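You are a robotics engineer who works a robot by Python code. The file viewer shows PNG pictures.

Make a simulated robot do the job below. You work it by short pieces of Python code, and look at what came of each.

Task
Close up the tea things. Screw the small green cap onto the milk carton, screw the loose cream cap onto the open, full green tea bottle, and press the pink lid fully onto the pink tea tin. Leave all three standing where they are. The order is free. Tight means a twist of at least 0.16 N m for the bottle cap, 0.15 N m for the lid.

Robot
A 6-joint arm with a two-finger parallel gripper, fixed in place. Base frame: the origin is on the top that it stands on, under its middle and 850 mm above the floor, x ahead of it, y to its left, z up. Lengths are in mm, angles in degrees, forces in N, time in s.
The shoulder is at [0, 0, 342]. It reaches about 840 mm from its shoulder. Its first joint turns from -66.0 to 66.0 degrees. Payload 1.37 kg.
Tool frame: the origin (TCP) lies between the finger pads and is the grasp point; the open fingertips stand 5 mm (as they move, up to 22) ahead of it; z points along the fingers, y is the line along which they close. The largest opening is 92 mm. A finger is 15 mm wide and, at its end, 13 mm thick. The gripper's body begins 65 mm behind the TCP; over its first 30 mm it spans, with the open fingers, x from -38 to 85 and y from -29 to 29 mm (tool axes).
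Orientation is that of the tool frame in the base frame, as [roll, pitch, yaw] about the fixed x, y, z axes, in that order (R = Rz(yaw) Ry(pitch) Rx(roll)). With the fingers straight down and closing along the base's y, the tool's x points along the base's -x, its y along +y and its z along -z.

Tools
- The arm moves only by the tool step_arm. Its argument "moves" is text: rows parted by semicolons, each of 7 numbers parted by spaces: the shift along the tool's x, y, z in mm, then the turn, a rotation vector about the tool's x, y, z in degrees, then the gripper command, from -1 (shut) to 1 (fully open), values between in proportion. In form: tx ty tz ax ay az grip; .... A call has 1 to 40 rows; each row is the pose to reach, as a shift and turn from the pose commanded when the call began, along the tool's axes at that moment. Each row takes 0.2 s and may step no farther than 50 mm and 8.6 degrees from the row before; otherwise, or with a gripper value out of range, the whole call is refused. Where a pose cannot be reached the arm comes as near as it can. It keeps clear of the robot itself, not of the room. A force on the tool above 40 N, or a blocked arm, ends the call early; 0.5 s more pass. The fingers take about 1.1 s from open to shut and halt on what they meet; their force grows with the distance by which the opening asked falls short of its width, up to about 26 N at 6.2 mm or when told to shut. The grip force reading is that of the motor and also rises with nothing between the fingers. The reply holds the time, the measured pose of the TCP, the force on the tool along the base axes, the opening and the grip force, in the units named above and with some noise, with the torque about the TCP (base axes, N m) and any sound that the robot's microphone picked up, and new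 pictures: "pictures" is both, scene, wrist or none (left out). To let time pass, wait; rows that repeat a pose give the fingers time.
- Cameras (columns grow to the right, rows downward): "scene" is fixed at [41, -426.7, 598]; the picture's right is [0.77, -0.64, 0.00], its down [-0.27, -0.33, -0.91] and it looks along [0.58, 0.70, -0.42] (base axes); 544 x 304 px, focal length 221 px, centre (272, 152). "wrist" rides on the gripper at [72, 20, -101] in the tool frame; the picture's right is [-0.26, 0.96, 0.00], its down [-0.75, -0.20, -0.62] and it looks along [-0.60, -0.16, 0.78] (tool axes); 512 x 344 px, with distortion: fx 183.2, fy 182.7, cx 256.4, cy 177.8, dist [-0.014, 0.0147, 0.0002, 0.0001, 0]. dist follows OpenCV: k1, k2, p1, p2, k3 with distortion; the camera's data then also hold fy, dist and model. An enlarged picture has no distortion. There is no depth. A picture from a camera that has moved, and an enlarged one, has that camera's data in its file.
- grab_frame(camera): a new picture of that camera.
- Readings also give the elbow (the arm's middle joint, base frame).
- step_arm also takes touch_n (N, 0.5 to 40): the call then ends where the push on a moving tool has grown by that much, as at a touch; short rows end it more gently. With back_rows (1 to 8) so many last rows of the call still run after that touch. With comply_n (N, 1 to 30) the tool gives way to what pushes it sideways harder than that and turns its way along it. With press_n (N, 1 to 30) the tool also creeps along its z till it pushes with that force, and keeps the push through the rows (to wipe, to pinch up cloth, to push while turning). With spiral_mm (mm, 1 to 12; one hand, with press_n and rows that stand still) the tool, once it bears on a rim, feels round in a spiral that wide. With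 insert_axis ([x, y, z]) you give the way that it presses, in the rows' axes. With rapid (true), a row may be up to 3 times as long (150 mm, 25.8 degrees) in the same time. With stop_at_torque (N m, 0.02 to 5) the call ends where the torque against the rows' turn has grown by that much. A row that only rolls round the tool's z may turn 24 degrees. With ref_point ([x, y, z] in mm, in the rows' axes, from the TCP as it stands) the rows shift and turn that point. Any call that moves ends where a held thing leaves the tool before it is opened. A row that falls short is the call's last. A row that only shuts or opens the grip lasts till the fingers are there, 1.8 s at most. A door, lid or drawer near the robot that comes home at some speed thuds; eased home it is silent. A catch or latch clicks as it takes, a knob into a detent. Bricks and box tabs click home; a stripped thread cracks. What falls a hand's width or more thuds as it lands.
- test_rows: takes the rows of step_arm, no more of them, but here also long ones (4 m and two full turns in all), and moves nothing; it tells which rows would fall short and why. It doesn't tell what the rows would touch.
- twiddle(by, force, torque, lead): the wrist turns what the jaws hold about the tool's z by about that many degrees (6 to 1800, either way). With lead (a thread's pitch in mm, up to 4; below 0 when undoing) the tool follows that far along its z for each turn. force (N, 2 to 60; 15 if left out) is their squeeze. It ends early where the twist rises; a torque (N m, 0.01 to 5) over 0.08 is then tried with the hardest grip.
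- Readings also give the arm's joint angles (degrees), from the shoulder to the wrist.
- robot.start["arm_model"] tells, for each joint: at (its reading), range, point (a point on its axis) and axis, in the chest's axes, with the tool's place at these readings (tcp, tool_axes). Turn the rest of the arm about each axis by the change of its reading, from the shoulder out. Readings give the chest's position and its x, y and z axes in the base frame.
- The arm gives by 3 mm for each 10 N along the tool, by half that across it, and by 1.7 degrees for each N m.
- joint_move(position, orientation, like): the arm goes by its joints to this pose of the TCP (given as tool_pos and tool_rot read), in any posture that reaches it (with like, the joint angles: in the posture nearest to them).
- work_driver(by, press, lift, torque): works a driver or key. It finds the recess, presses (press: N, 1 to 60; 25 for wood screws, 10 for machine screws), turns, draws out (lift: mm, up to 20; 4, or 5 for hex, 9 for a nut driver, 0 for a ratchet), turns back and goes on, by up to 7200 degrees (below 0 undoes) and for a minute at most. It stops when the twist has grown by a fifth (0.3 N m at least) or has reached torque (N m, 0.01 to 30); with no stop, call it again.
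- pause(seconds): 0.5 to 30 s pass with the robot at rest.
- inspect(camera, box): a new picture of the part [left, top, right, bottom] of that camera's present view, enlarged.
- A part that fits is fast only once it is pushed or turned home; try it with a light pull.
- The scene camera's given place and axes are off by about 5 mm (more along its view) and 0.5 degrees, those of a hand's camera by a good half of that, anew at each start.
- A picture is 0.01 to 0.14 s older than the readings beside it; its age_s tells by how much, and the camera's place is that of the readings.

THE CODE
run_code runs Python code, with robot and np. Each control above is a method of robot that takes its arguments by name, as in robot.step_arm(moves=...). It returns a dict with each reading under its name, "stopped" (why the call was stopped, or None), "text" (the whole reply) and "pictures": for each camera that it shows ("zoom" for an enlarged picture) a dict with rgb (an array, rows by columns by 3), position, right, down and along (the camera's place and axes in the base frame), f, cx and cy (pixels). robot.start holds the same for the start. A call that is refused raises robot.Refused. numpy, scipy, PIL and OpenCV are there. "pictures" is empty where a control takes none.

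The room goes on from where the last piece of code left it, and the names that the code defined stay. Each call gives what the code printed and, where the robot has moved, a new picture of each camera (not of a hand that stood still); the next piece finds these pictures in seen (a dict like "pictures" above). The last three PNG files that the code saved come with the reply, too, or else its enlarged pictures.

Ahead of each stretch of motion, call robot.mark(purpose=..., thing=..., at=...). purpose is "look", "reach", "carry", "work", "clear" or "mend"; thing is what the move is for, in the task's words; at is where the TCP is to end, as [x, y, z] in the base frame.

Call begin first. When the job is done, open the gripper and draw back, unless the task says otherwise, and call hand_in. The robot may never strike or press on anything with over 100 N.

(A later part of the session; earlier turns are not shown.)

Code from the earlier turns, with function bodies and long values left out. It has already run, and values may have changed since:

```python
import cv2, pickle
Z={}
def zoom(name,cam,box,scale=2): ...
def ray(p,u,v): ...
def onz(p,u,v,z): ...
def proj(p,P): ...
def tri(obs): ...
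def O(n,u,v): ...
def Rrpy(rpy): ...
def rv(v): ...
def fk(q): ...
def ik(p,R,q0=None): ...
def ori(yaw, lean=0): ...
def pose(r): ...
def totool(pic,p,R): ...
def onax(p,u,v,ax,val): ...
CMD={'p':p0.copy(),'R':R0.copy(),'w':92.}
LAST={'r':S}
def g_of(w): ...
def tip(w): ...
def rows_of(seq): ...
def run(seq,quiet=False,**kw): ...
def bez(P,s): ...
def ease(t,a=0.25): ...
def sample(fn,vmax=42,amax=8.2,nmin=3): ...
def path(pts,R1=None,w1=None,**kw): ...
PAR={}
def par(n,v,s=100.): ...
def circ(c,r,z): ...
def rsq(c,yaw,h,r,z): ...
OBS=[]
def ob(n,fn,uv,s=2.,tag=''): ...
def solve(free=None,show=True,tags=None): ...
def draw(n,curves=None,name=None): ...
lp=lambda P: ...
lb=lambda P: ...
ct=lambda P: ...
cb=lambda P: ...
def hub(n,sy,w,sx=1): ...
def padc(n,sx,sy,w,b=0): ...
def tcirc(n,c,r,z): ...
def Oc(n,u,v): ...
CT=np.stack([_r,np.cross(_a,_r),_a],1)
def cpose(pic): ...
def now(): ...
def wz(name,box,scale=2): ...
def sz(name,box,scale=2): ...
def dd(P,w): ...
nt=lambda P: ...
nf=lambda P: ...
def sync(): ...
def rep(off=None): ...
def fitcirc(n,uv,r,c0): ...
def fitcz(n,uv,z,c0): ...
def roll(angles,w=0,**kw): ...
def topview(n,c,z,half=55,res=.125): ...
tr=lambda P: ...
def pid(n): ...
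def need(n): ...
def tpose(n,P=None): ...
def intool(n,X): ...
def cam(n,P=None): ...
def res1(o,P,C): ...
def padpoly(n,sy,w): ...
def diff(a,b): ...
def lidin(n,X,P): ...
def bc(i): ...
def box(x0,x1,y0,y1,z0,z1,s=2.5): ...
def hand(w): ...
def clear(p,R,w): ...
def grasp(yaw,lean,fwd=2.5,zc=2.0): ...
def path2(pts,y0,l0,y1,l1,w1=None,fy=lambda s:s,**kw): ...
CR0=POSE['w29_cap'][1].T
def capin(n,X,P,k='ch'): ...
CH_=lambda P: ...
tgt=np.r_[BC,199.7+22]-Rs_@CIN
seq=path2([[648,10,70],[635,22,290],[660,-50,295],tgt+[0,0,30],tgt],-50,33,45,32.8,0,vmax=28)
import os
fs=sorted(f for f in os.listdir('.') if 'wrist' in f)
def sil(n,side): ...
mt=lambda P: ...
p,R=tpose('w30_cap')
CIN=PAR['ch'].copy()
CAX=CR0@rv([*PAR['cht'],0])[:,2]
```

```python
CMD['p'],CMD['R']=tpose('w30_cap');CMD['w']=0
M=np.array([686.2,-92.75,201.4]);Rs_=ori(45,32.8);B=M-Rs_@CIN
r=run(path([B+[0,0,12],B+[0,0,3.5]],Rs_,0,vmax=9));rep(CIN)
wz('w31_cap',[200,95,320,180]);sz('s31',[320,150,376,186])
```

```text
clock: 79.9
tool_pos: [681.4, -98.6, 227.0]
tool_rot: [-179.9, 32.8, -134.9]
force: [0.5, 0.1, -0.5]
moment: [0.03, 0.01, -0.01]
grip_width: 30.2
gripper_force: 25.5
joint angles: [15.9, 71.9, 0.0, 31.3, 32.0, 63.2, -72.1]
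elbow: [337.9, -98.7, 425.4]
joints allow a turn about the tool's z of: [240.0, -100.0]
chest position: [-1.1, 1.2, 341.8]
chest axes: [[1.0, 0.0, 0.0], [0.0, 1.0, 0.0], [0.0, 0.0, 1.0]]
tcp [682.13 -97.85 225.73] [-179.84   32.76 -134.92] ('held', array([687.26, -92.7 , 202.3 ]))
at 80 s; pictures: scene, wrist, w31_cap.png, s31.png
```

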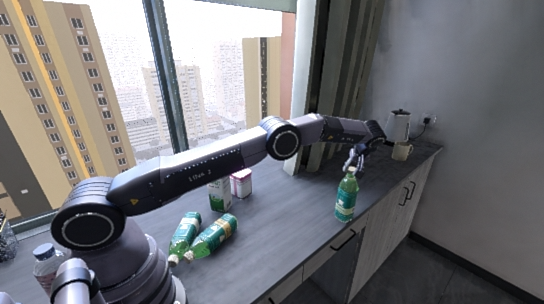

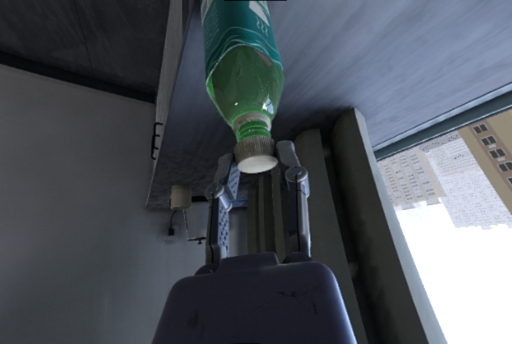

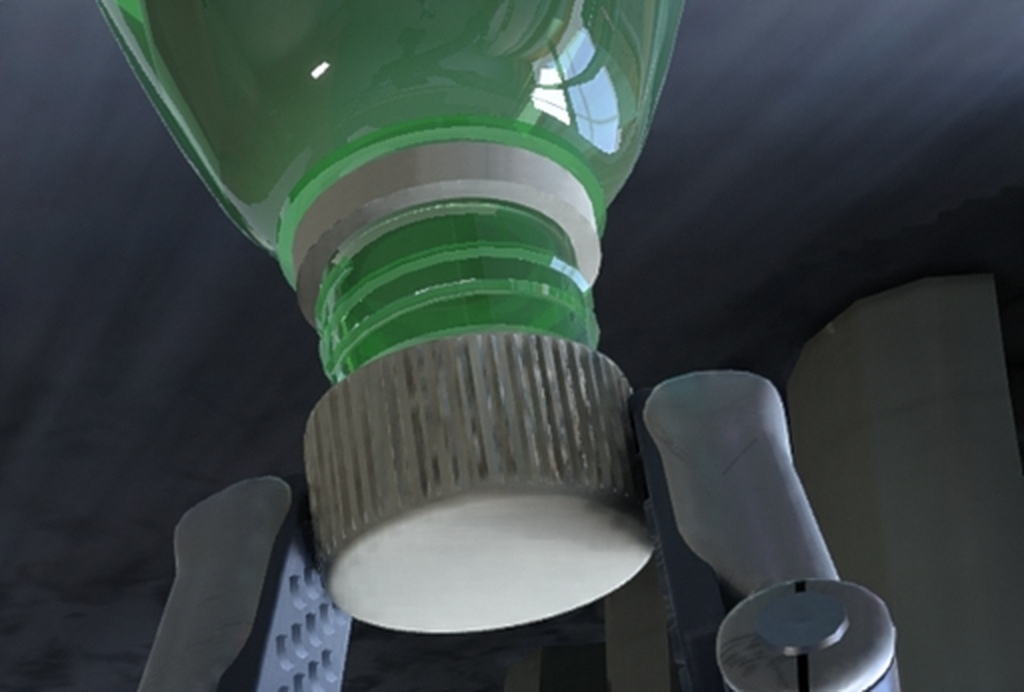

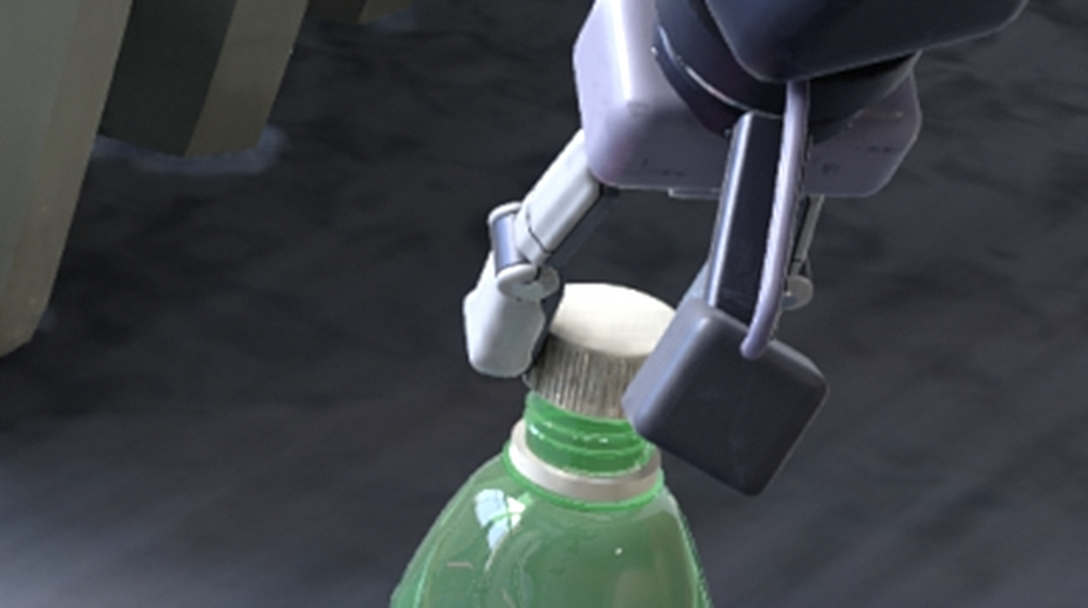

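```python
need('w31_cap')
par('rg',[15.2,186.5,182.5])
rt=lambda P:circ(P['b'],P['rg'][0],P['rg'][1]);rb=lambda P:circ(P['b'],P['rg'][0],P['rg'][2])
ob('w30_cap',rt,[(237,155),(257,102),(315,57),(390,38),(460,47),(510,82),(529,125)],3,'rg')
ob('w30_cap',rb,[(234,110),(262,57),(320,19),(390,4),(455,14),(505,48)],3,'rg')
ob('w31_cap',rt,[(297,292),(318,244),(385,198),(460,178),(530,186),(582,217),(601,255)],3,'rg')
ob('w31_cap',rb,[(292,248),(322,194),(385,156),(455,141),(525,149),(578,181)],3,'rg')
ob('w31_cap',mt,[(400,342),(450,326),(500,324),(545,331)],3,'rg')
ob('s31',lambda P:capin('s31',circ([0,0],P['cr'][1],0),P),[(524,378),(551,402),(591,416),(620,419)],3,'ch')
ob('s31',lambda P:capin('s31',circ([0,0],P['cr'][0],CH_(P)),P),[(581,283),(631,287),(666,304),(571,345),(621,356)],3,'ch')
ob('s31',rb,[(510,462),(545,488),(595,502),(640,496),(660,478)],3,'rg')
solve(['b','mz','mr','rg','bs','bz','o30','o31'],tags=['rg','ch','bb'],show=False)
p,R=tpose('w31_cap');print('cap',p+R@CIN)
draw('w31_cap');draw('w30_cap')
```

```text
b [686.55 -92.65  -8.75] +- [0.2  0.15 0.72]
mz [201.4] +- [0.2]
mr [12.6] +- [0.1]
rg [ 14.91 188.15 184.  ] +- [0.12 0.26 0.25]
bs [29.54 18.06] +- [0.21 0.66]
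bz [ 42.18  69.5  141.29] +- [0.32 0.48 0.42]
o30 [ 0.03  0.01 -0.89  0.02 -0.01 -0.  ] +- [0.34 0.24 0.3  0.05 0.06 0.06]
o31 [-0.22  0.04  1.55 -0.    0.01  0.  ] +- [0.43 0.32 0.36 0.06 0.06 0.06]
cap [687.04 -92.66 203.85]
at 80 s; pictures: d_w31_cap.png, d_w30_cap.png
```

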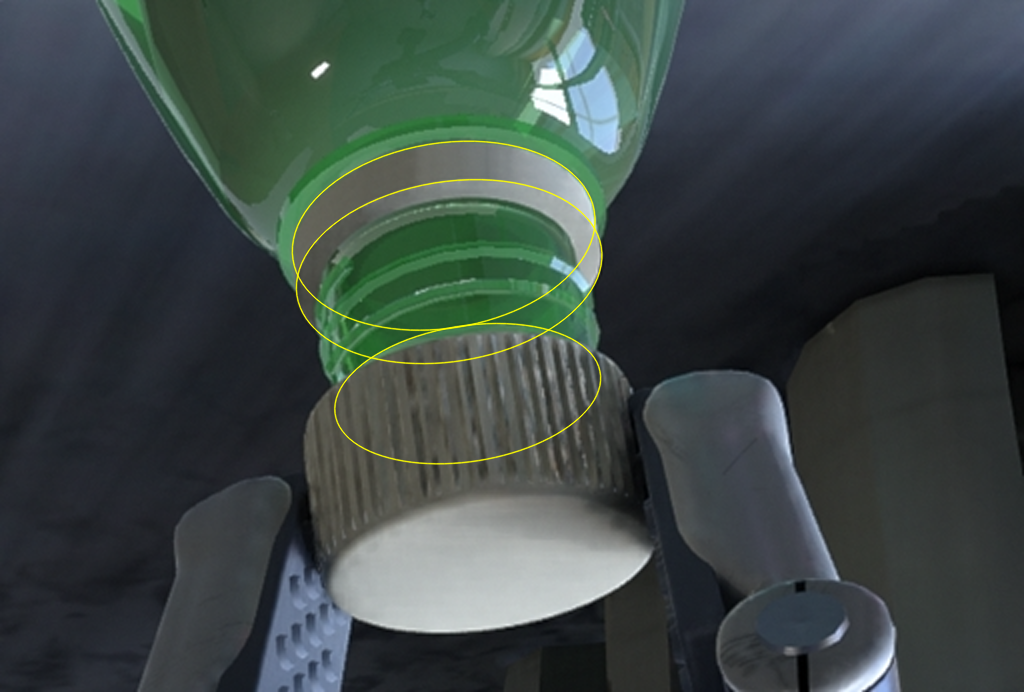

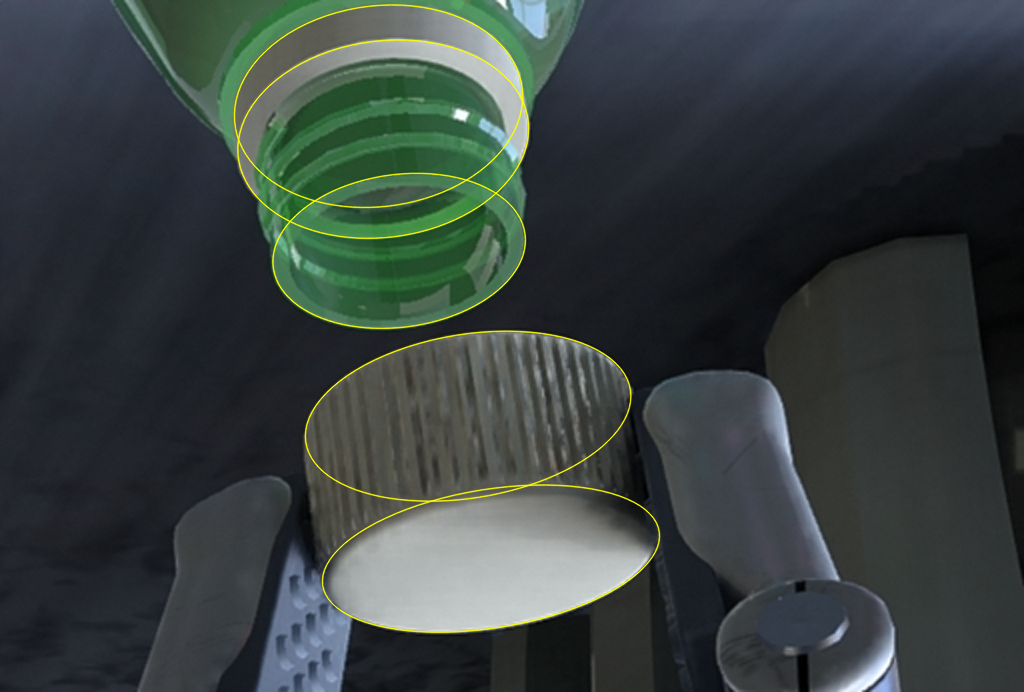

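```python
CMD['p']=tpose('w31_cap')[0];CMD['R']=Rs_
M=np.array([686.65,-92.65,201.4]);B=M-Rs_@CIN
r=run([(B+[0,0,z],Rs_,0) for z in np.arange(1.2,-13,-1.3)],touch_n=3.5);rep(CIN)
wz('w32_cap',[200,95,320,180]);sz('s32',[320,150,376,186]);diff('s31','s32')
```

```text
clock: 82.6
tool_pos: [682.2, -99.3, 218.1]
tool_rot: [-179.9, 32.8, -134.9]
force: [-1.8, -0.2, 0.4]
moment: [0.02, 0.0, 0.02]
grip_width: 30.2
gripper_force: 25.5
joint angles: [15.9, 72.4, 0.0, 32.1, 32.3, 62.1, -72.9]
elbow: [336.3, -96.4, 421.9]
joints allow a turn about the tool's z of: [240.0, -100.0]
chest position: [-1.1, 1.2, 341.8]
chest axes: [[1.0, 0.0, 0.0], [0.0, 1.0, 0.0], [0.0, 0.0, 1.0]]
stopped in row 11: the force on the tool changed by as much as was asked; the commanded pose now lies on the row's line, as far along as the tool got
tcp [682.1  -98.77 218.06] [-179.95   32.84 -135.04] ('held', array([687.23, -93.57, 194.64]))
at 83 s; pictures: scene, wrist, w32_cap.png, s32.png, diff.png
```

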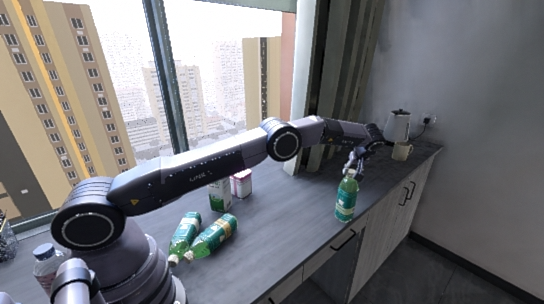

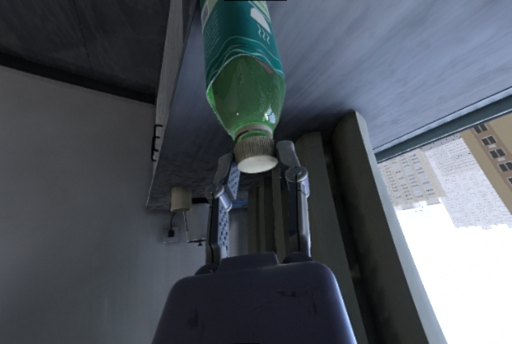

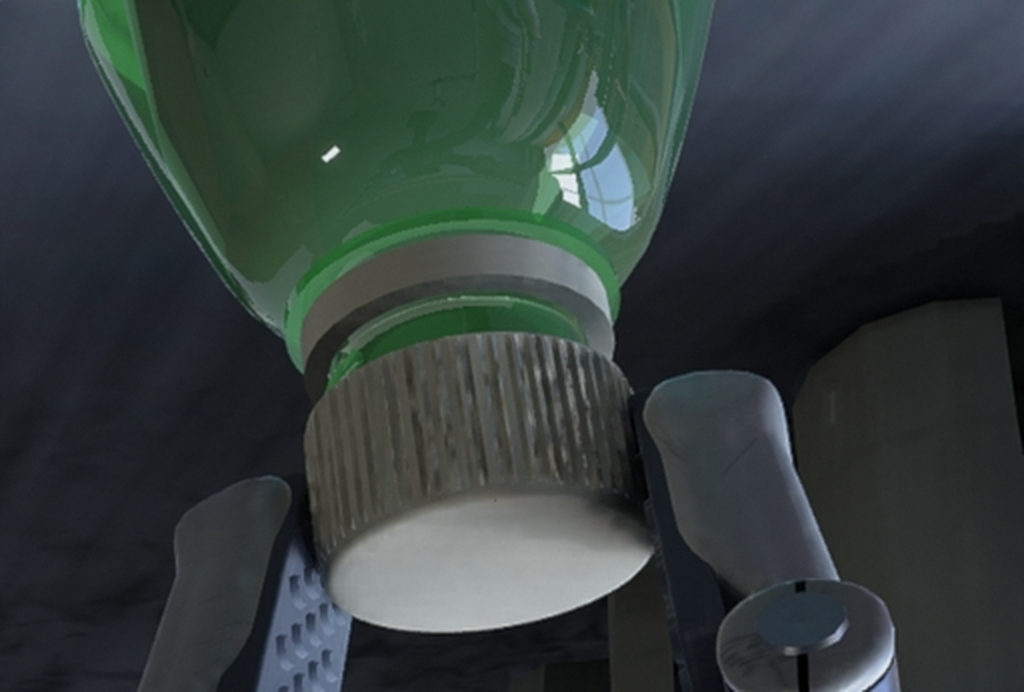

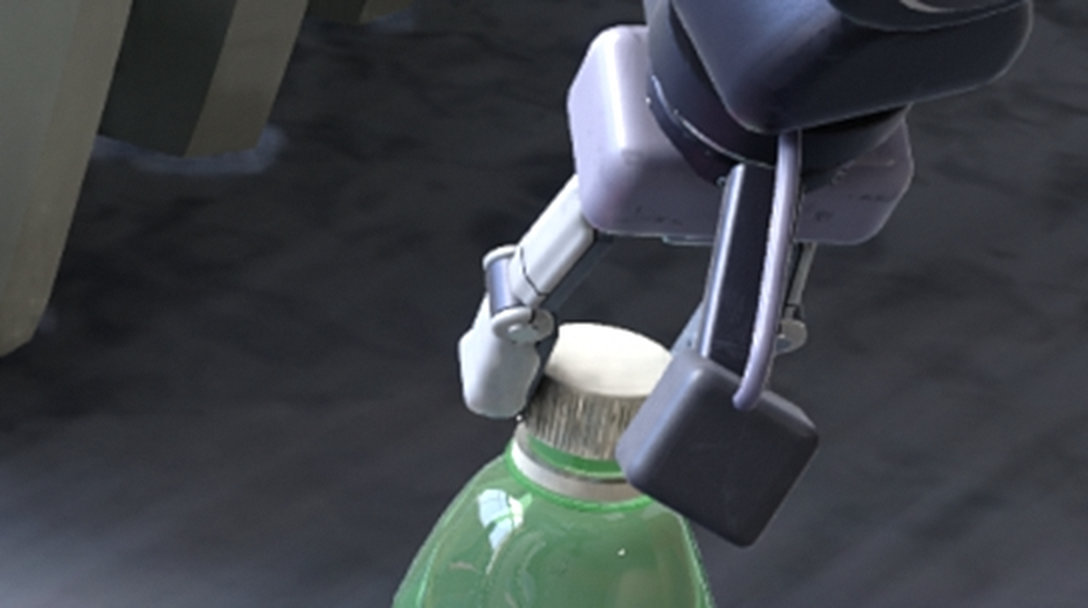

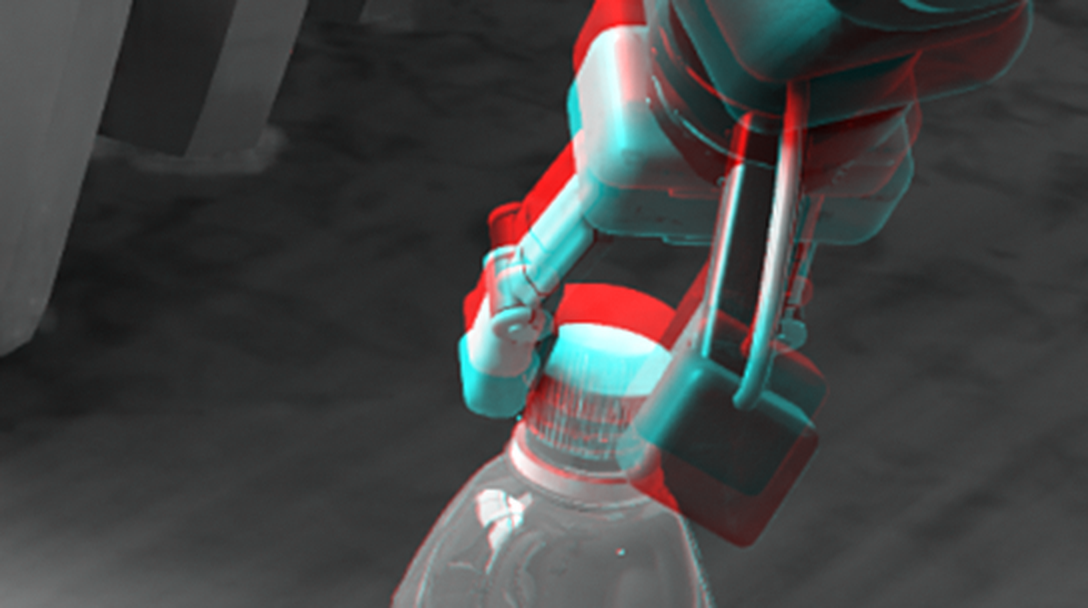

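```python
def stroke(total,step=7.5,shift=(0,0,0),pre=0,ref=None,w=0,R=None,**kw):
    R=CMD['R'] if R is None else R;dn=R.T@np.array([0,0,-1.]);sh=R.T@np.array(shift,float)
    n=max(1,int(np.ceil(abs(total)/step/0.9)));S_=[0]*pre+[ease((i+1)/n,0.1) for i in range(n)]
    rows='; '.join(' '.join('%.3f'%x for x in [*(sh*s),*(dn*total*s),g_of(w)]) for s in S_)
    if 'press_n' in kw: kw['insert_axis']=[float(x) for x in dn]
    r=robot.step_arm(moves=rows,ref_point=[float(x) for x in (CIN if ref is None else ref)],**kw);LAST['r']=r;print(r['text'])
    CMD['R']=rv([0,0,-total])@R if not r['stopped'] else now()[1]
    CMD['p']=now()[0];CMD['w']=w
    return r
robot.mark(purpose='work',thing='cream cap',at=[683,-86,217])
sz('s32_b',[290,160,400,230])
r=stroke(20,shift=(-.4,.5,0),pre=2,press_n=5,stop_at_torque=0.15);rep(CIN)
wz('w33_cap',[200,95,320,180]);sz('s33_b',[290,160,400,230]);diff('s32_b','s33_b')
```

```text
clock: 84.1
tool_pos: [679.5, -96.7, 218.5]
tool_rot: [-179.7, 33.0, -155.1]
force: [-0.5, -0.2, 4.3]
moment: [0.01, 0.03, 0.05]
grip_width: 30.2
gripper_force: 26.3
joint angles: [13.5, 63.3, 0.0, 52.6, 30.6, 41.1, -57.5]
elbow: [325.8, -73.6, 477.2]
joints allow a turn about the tool's z of: [230.0, -110.0]
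chest position: [-1.1, 1.2, 341.8]
chest axes: [[1.0, 0.0, 0.0001], [0.0, 1.0, 0.0], [-0.0001, 0.0, 1.0]]
tcp [679.83 -95.65 217.92] [-179.8    32.94 -155.07] ('held', array([686.5 , -92.56, 194.5 ]))
at 84 s; pictures: scene, wrist, w33_cap.png, s33_b.png, diff.png
```

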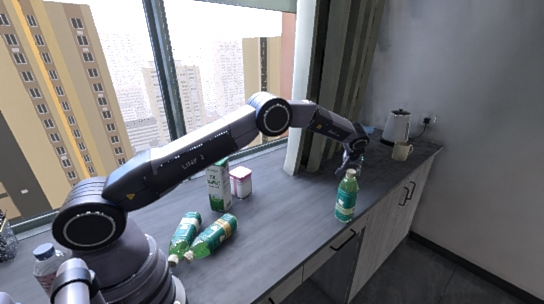

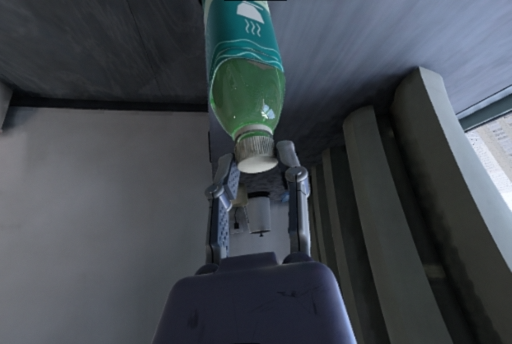

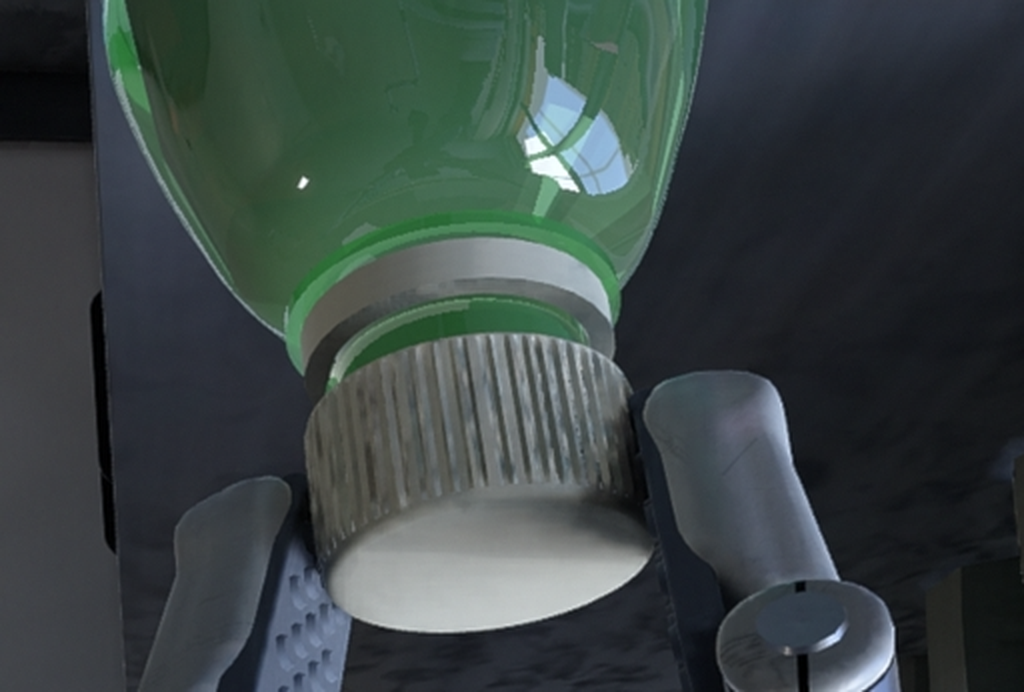

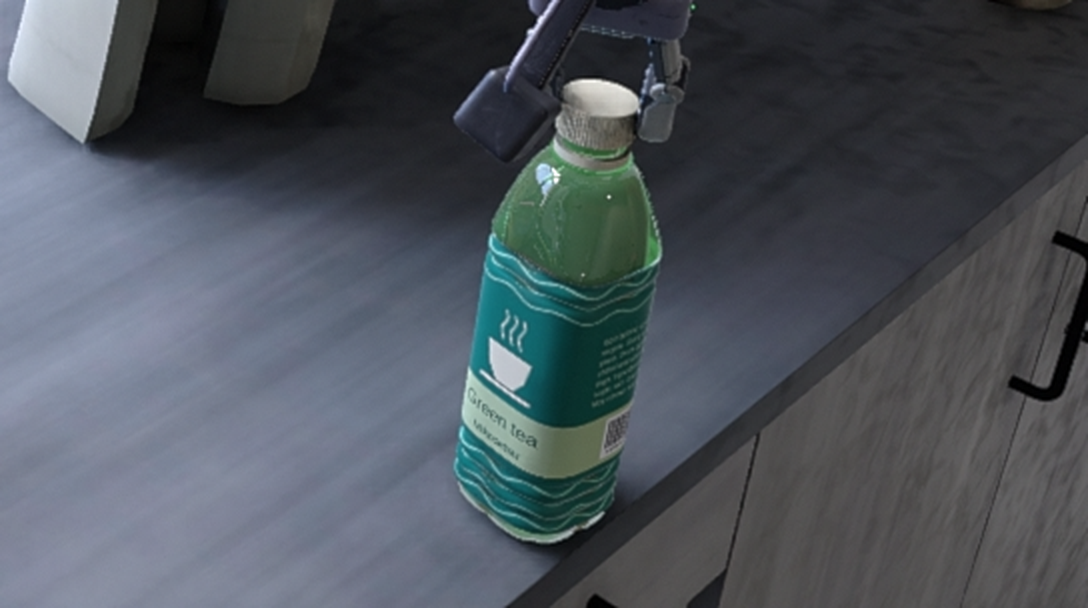

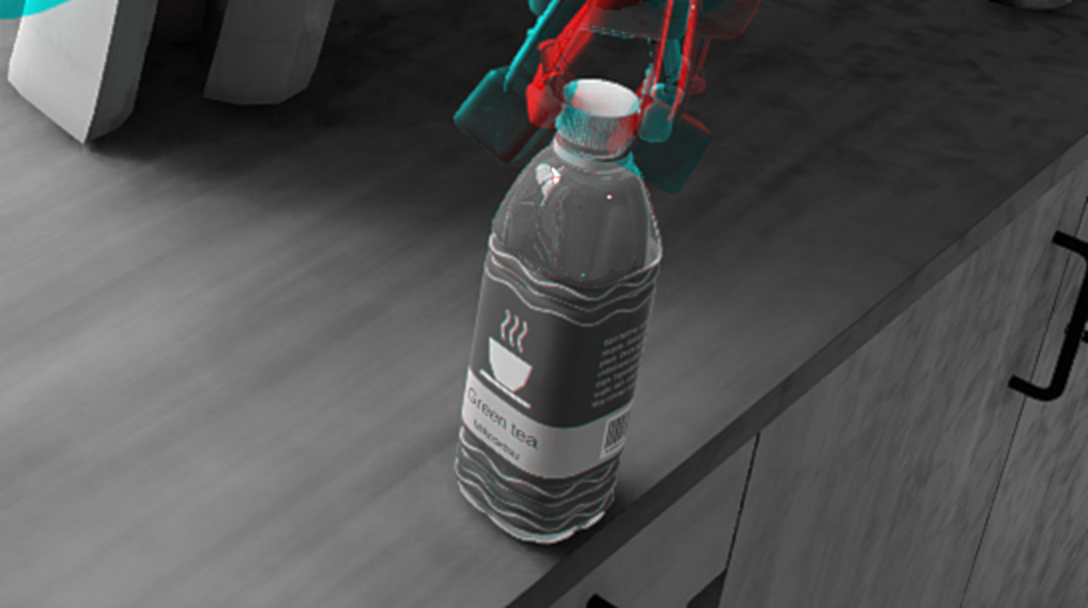

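```python
r=stroke(87,press_n=6,stop_at_torque=0.15);rep(CIN)
wz('w34_cap',[200,95,320,180]);sz('s34_b',[290,160,400,230]);diff('s33_b','s34_b')
```

```text
clock: 87.1
tool_pos: [683.4, -86.7, 215.6]
tool_rot: [179.9, 33.2, 118.0]
force: [0.3, 0.4, 3.8]
moment: [-0.14, 0.02, 0.01]
grip_width: 30.2
gripper_force: 25.6
joint angles: [-0.7, 73.6, 0.0, 29.7, -32.7, 64.0, 74.1]
elbow: [352.9, 4.4, 413.6]
joints allow a turn about the tool's z of: [90.0, -240.0]
chest position: [-1.1, 1.2, 341.8]
chest axes: [[1.0, 0.0, 0.0001], [0.0, 1.0, 0.0], [-0.0001, 0.0, 1.0]]
tcp [683.67 -86.17 215.75] [179.89  33.1  117.96] ('held', array([687.26, -92.66, 192.36]))
at 87 s; pictures: scene, wrist, w34_cap.png, s34_b.png, diff.png
```

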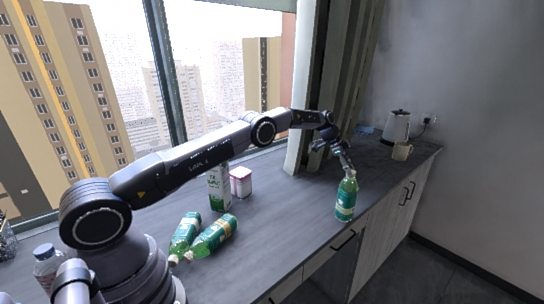

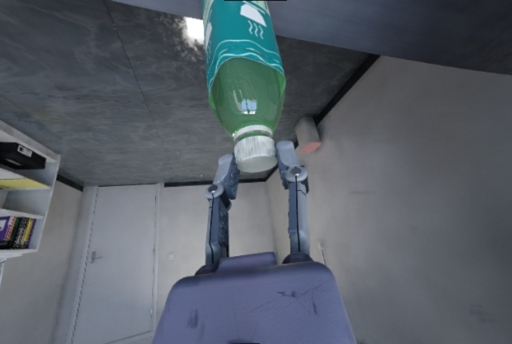

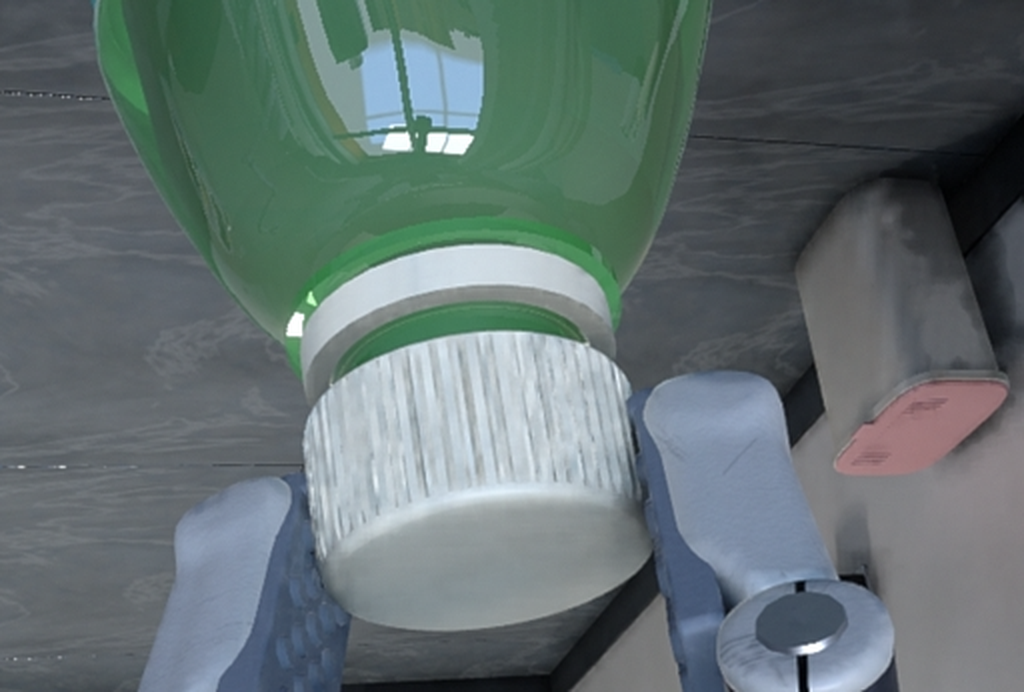

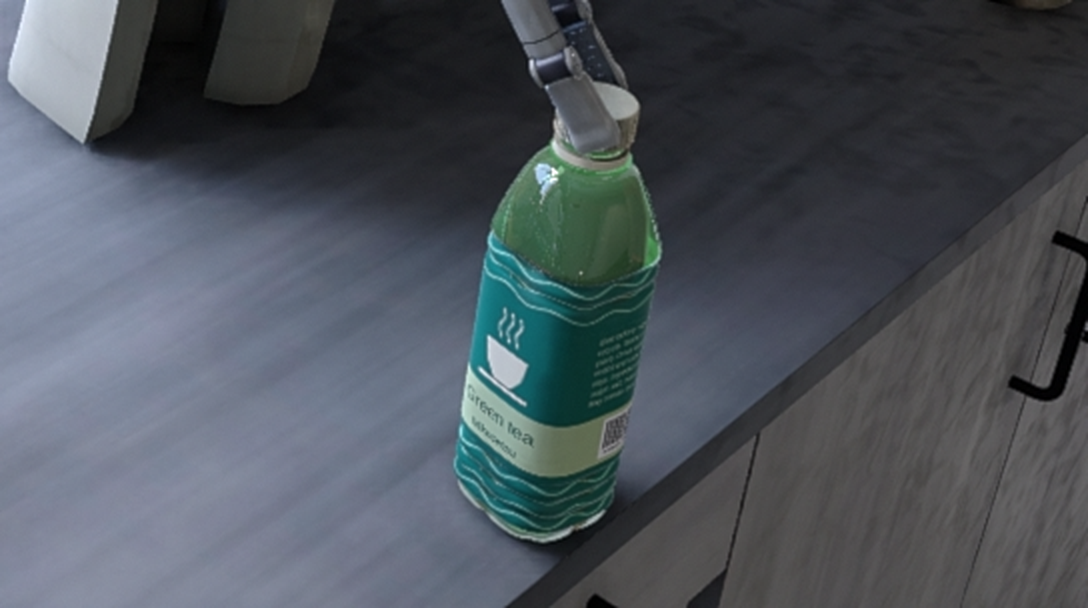

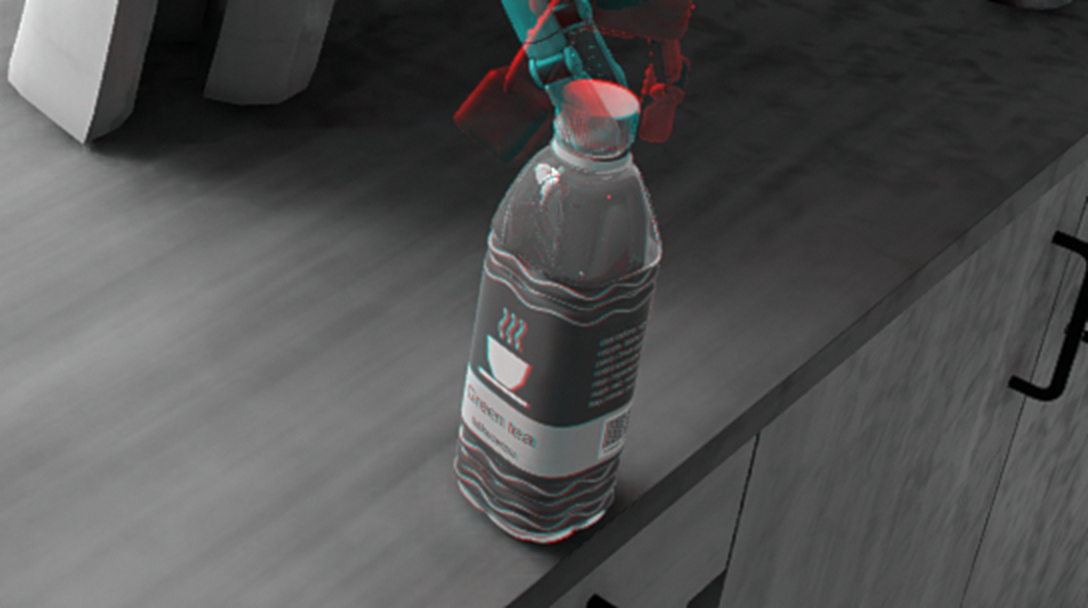

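```python
def back(total,lift,w=44,shift=(0,0,0)):
    R=CMD['R'];dn=R.T@np.array([0,0,-1.]);sh=R.T@np.array(shift,float);n=int(np.ceil(total/8.3/0.9))
    L=[[*(-dn*lift),0,0,0,-1],[*(-dn*lift),0,0,0,g_of(w)]]+[[*(-dn*lift+sh*s),*(-dn*total*s),g_of(w)] for s in [ease((i+1)/n,.1) for i in range(n)]]
    r=robot.step_arm(moves='; '.join(' '.join('%.3f'%x for x in l) for l in L),ref_point=[float(x) for x in CIN]);LAST['r']=r;print(r['text'])
    CMD['R']=rv([0,0,total])@R if not r['stopped'] else now()[1];CMD['p']=now()[0];CMD['w']=w
    return r
def capshift(n):
    A=cv2.cvtColor(Z['w32_cap']['rgb'],cv2.COLOR_RGB2GRAY);B=cv2.cvtColor(Z[n]['rgb'],cv2.COLOR_RGB2GRAY)
    A=cv2.GaussianBlur(A,(0,0),2);B=cv2.GaussianBlur(B,(0,0),2)
    m=cv2.matchTemplate(B,A[235:325,158:328],cv2.TM_CCOEFF_NORMED);_,v,_,l=cv2.minMaxLoc(m)
    d=np.array([l[0]-158,l[1]-235])*132/Z[n]['f'];t=CT[:,0]*d[0]+CT[:,1]*d[1];return d,t,v
robot.mark(purpose='work',thing='cream cap',at=[681.5,-98,217])
r=back(108,3.3);rep(CIN)
wz('w35_cap',[200,95,320,180]);sz('s35_b',[290,160,400,230]);diff('w32_cap','w35_cap');print(capshift('w35_cap'))
```

```text
clock: 90.9
tool_pos: [681.4, -96.2, 217.2]
tool_rot: [-179.7, 32.6, -134.2]
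force: [1.0, 0.6, 0.9]
moment: [0.0, -0.01, 0.0]
grip_width: 44.3
gripper_force: 0.1
joint angles: [15.8, 72.6, 0.0, 31.6, 32.1, 62.7, -73.3]
elbow: [336.4, -93.5, 420.2]
joints allow a turn about the tool's z of: [240.0, -100.0]
chest position: [-1.1, 1.2, 341.8]
chest axes: [[1.0, 0.0, 0.0], [0.0, 1.0, 0.0], [0.0, 0.0, 1.0]]
tcp [681.68 -96.03 217.34] [-179.68   32.59 -134.05] ('held', array([686.73, -90.89, 193.88]))
(array([-0.53, -0.36]), array([ 0.41, -0.44,  0.22]), 0.8942884206771851)
at 91 s; pictures: scene, wrist, w35_cap.png, s35_b.png, diff.png
```

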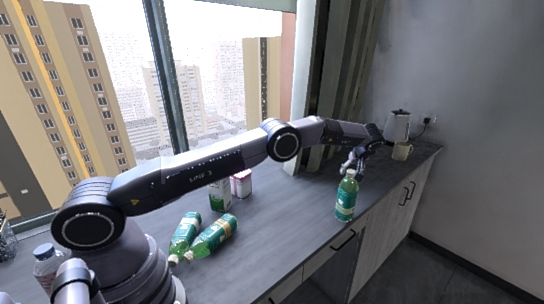

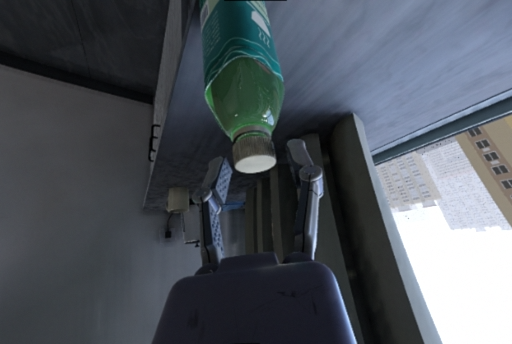

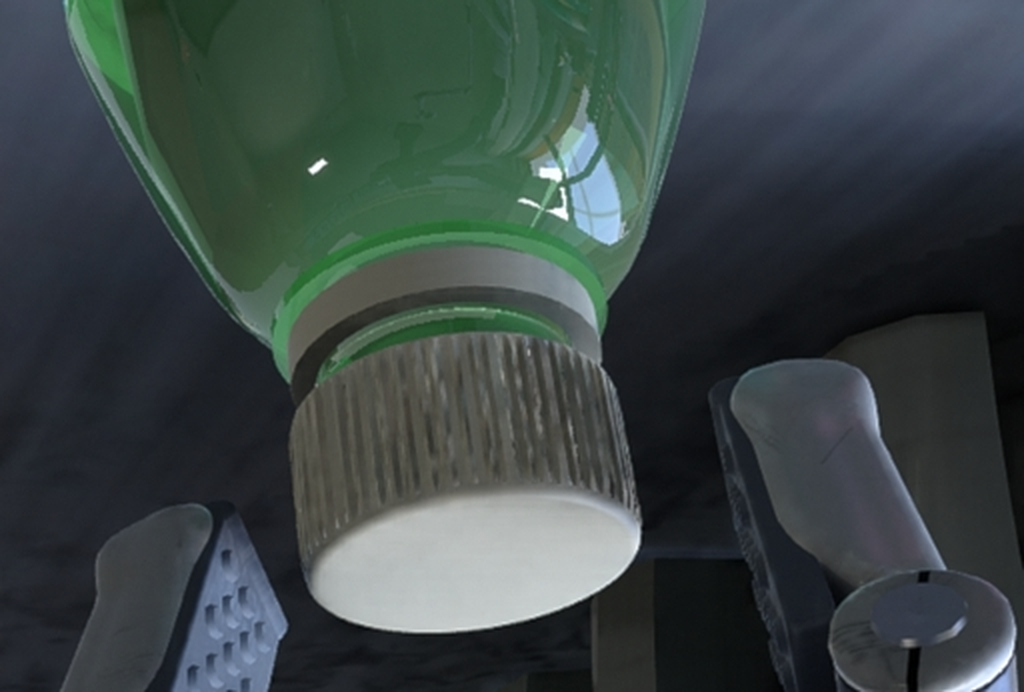

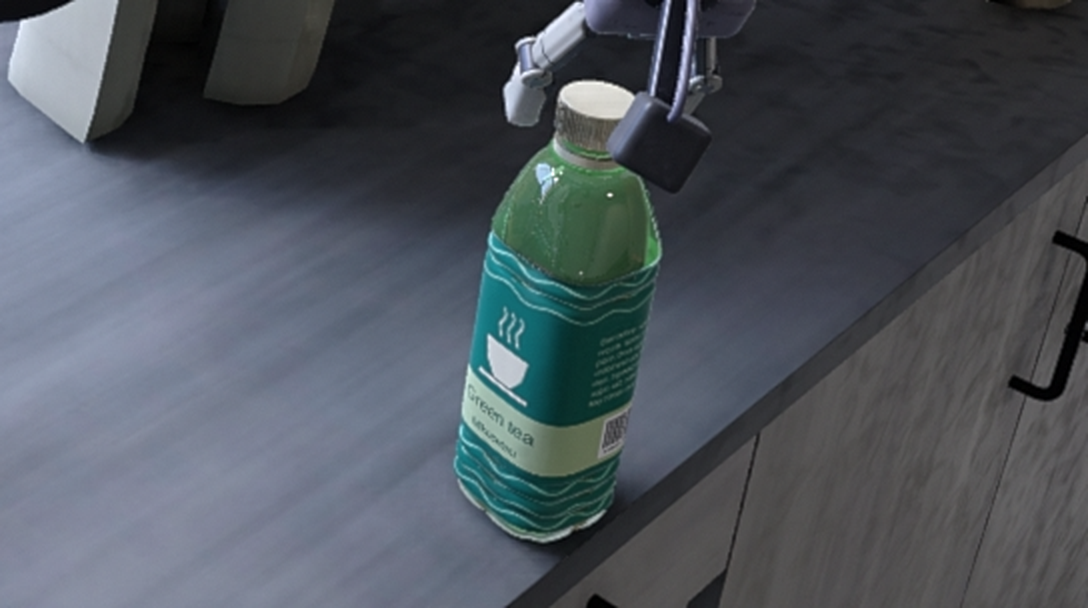

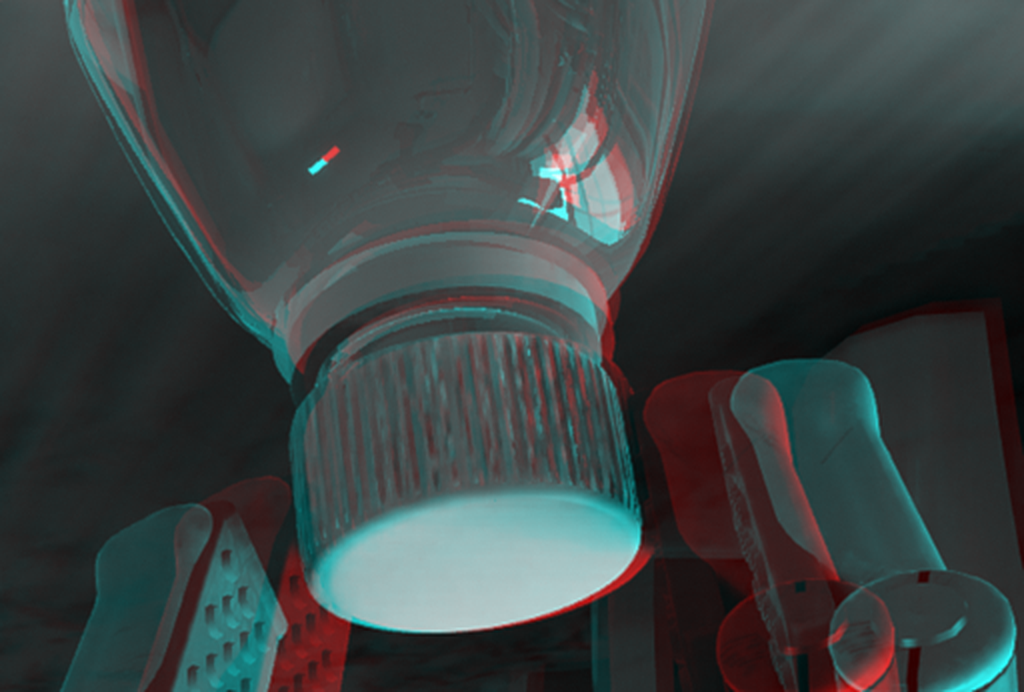

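```python
def capshift(n):
    f=lambda k:cv2.GaussianBlur(Z[k]['rgb'][...,1].astype(np.float32)-Z[k]['rgb'][...,0],(0,0),1.2)
    m=cv2.matchTemplate(f(n),f('w32_cap')[108:160,140:315],cv2.TM_CCOEFF_NORMED);_,v,_,l=cv2.minMaxLoc(m)
    d=np.array([l[0]-140,l[1]-108])*138/Z[n]['f'];t=CT[:,0]*d[0]+CT[:,1]*d[1];return d,t,v
print(capshift('w35_cap'))
def grip(dy,dz=0):
    s=np.array([0,dy,0])+CMD['R'].T@np.array([0,0,dz])
    r=robot.step_arm(moves='%.2f %.2f %.2f 0 0 0 %.3f; %.2f %.2f %.2f 0 0 0 -1'%(*s,g_of(37),*s));print(r['force'],r['moment'],r['grip_width'],r['gripper_force'],r['stopped']);return r
r=grip(-.9)
r=stroke(108,shift=CMD['R'][:,1]*.9,pre=2,press_n=9,stop_at_torque=0.18);rep(CIN)
wz('w36_cap',[200,95,320,180]);sz('s36_b',[290,160,400,230]);diff('s35_b','s36_b')
```

```text
(array([-1.3 ,  1.12]), array([-0.5 , -1.49, -0.7 ]), 0.9965239763259888)
[0.1, -0.2, -0.3] [0.01, 0.06, 0.01] 30.5 25.7 None
clock: 96.1
tool_pos: [682.8, -86.4, 215.9]
tool_rot: [-179.9, 33.3, 118.0]
force: [0.4, -0.2, 8.6]
moment: [-0.22, 0.17, 0.02]
grip_width: 30.5
gripper_force: 25.7
joint angles: [-0.8, 73.6, 0.0, 30.0, -32.9, 64.0, 74.1]
elbow: [353.4, 4.5, 414.6]
joints allow a turn about the tool's z of: [90.0, -240.0]
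chest position: [-1.1, 1.2, 341.8]
chest axes: [[1.0, 0.0, 0.0001], [0.0, 1.0, 0.0], [-0.0001, 0.0, 1.0]]
tcp [683.04 -85.72 217.11] [-179.89   33.25  118.11] ('held', array([686.59, -92.3 , 193.73]))
at 96 s; pictures: scene, wrist, w36_cap.png, s36_b.png, diff.png
```

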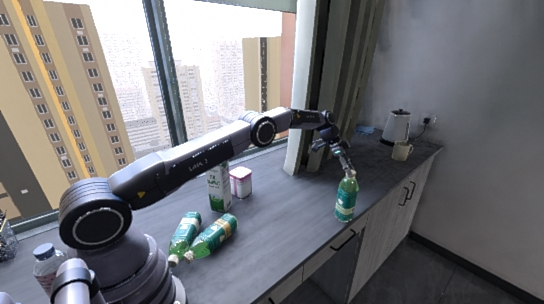

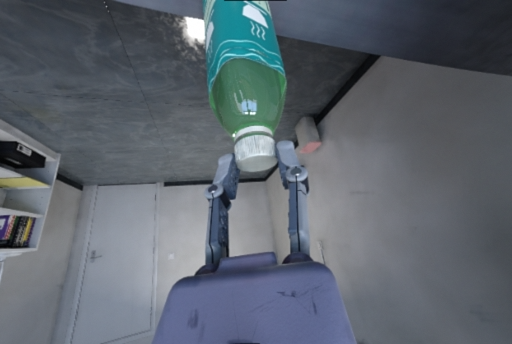

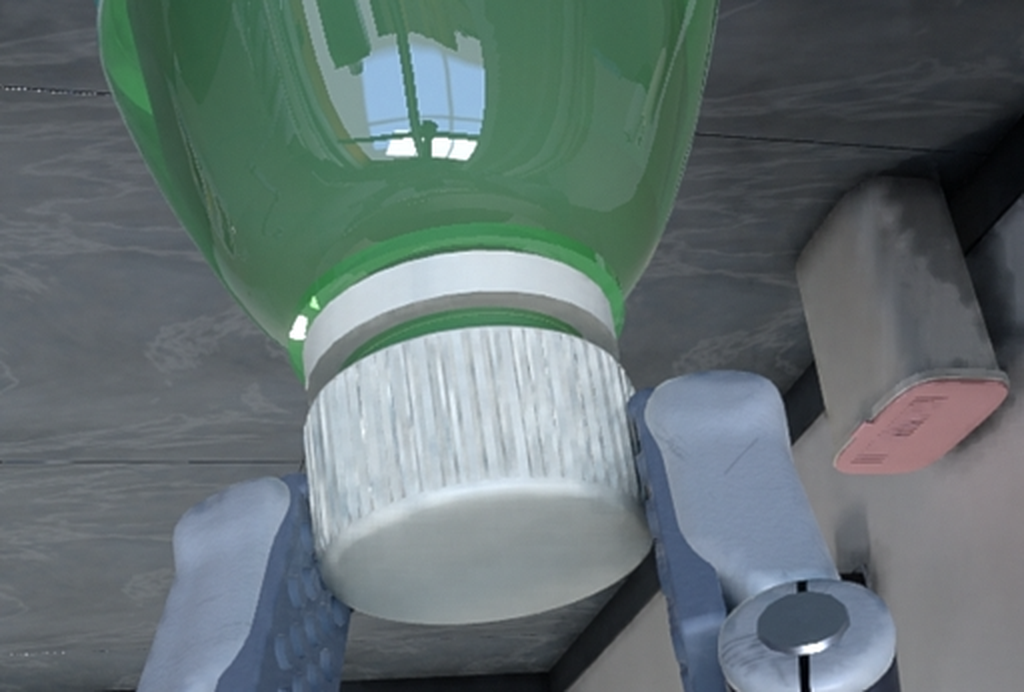

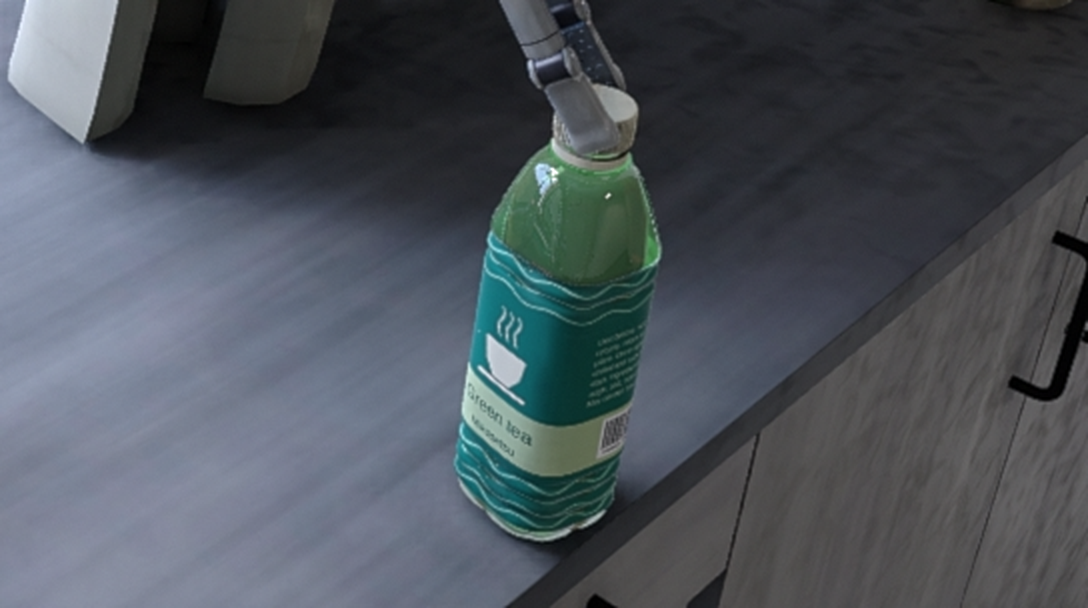

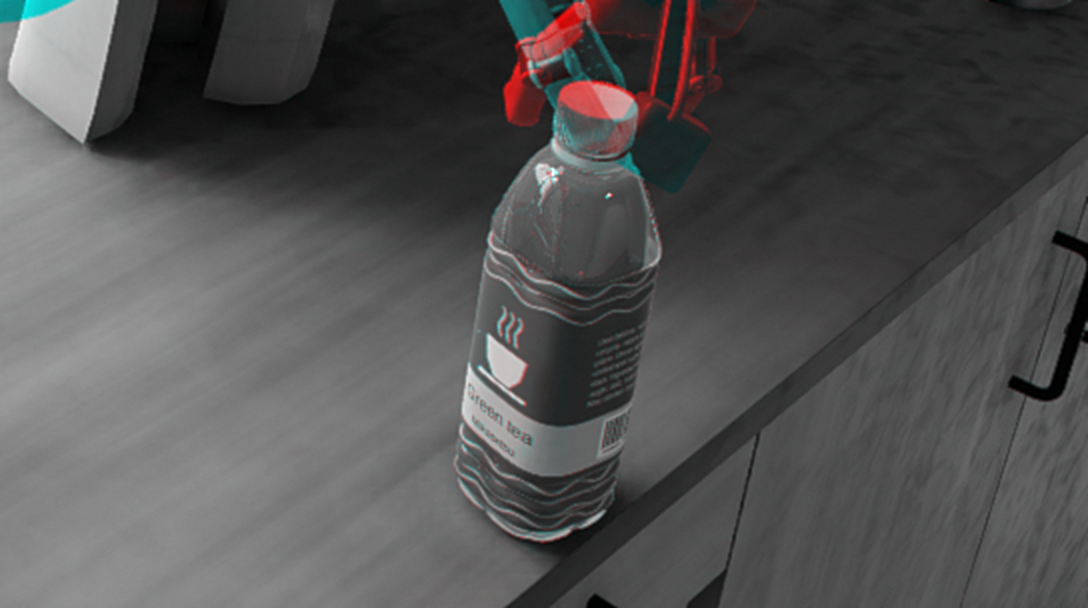

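```python
def cycle(k,lift,total=108,press=12,tq=0.11,step=7.5):
    robot.mark(purpose='work',thing='cream cap',at=[683,-86,214])
    r=back(108,lift);rep(CIN)
    n='w%d_cap'%k;wz(n,[200,95,320,180]);sz('s%d_b'%k,[290,160,400,230]);d,t,v=capshift(n);print(d,t,v)
    if r['stopped'] or v<.9 or abs(t[1])>3.5: return
    dy=d[0]*.8
    r=grip(dy)
    r=stroke(total,step=step,shift=-CMD['R'][:,1]*dy,pre=2,press_n=press,stop_at_torque=tq);rep(CIN)
    wz('w%d_cap'%(k+1),[200,95,320,180]);sz('s%d_b'%(k+1),[290,160,400,230]);diff('s%d_b'%k,'s%d_b'%(k+1))
cycle(37,4.2)
```

```text
clock: 100.2
tool_pos: [681.1, -97.9, 214.6]
tool_rot: [-179.9, 32.7, -134.2]
force: [-0.2, -0.1, 0.5]
moment: [0.01, -0.02, 0.02]
grip_width: 44.3
gripper_force: 0.1
joint angles: [15.9, 73.0, 0.0, 31.3, 32.4, 62.9, -73.6]
elbow: [338.6, -96.8, 416.2]
joints allow a turn about the tool's z of: [240.0, -90.0]
chest position: [-1.1, 1.2, 341.8]
chest axes: [[1.0, 0.0, 0.0], [0.0, 1.0, 0.0], [0.0, 0.0, 1.0]]
tcp [680.89 -95.75 214.81] [ 179.95   32.78 -134.07] ('held', array([685.88, -90.46, 191.37]))
[-0.93  3.54] [-2.42 -1.62 -2.21] 0.9537931680679321
[-0.2, -0.4, 0.5] [-0.02, 0.01, -0.01] 30.6 25.9 None
clock: 105.5
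tool_pos: [684.8, -84.6, 214.7]
tool_rot: [179.4, 33.1, 117.9]
force: [-1.0, 2.9, 11.8]
moment: [-0.09, -0.06, 0.02]
grip_width: 30.6
gripper_force: 26.4
joint angles: [-0.7, 73.5, 0.0, 30.5, -32.6, 63.0, 74.3]
elbow: [352.6, 1.3, 412.2]
joints allow a turn about the tool's z of: [90.0, -240.0]
chest position: [-1.1, 1.2, 341.8]
chest axes: [[1.0, 0.0, 0.0002], [0.0, 1.0, 0.0], [-0.0002, 0.0, 1.0]]
tcp [683.92 -85.19 213.27] [179.49  32.97 117.98] ('held', array([687.62, -91.56, 189.86]))
at 105 s; pictures: scene, wrist, w38_cap.png, s38_b.png, diff.png
```

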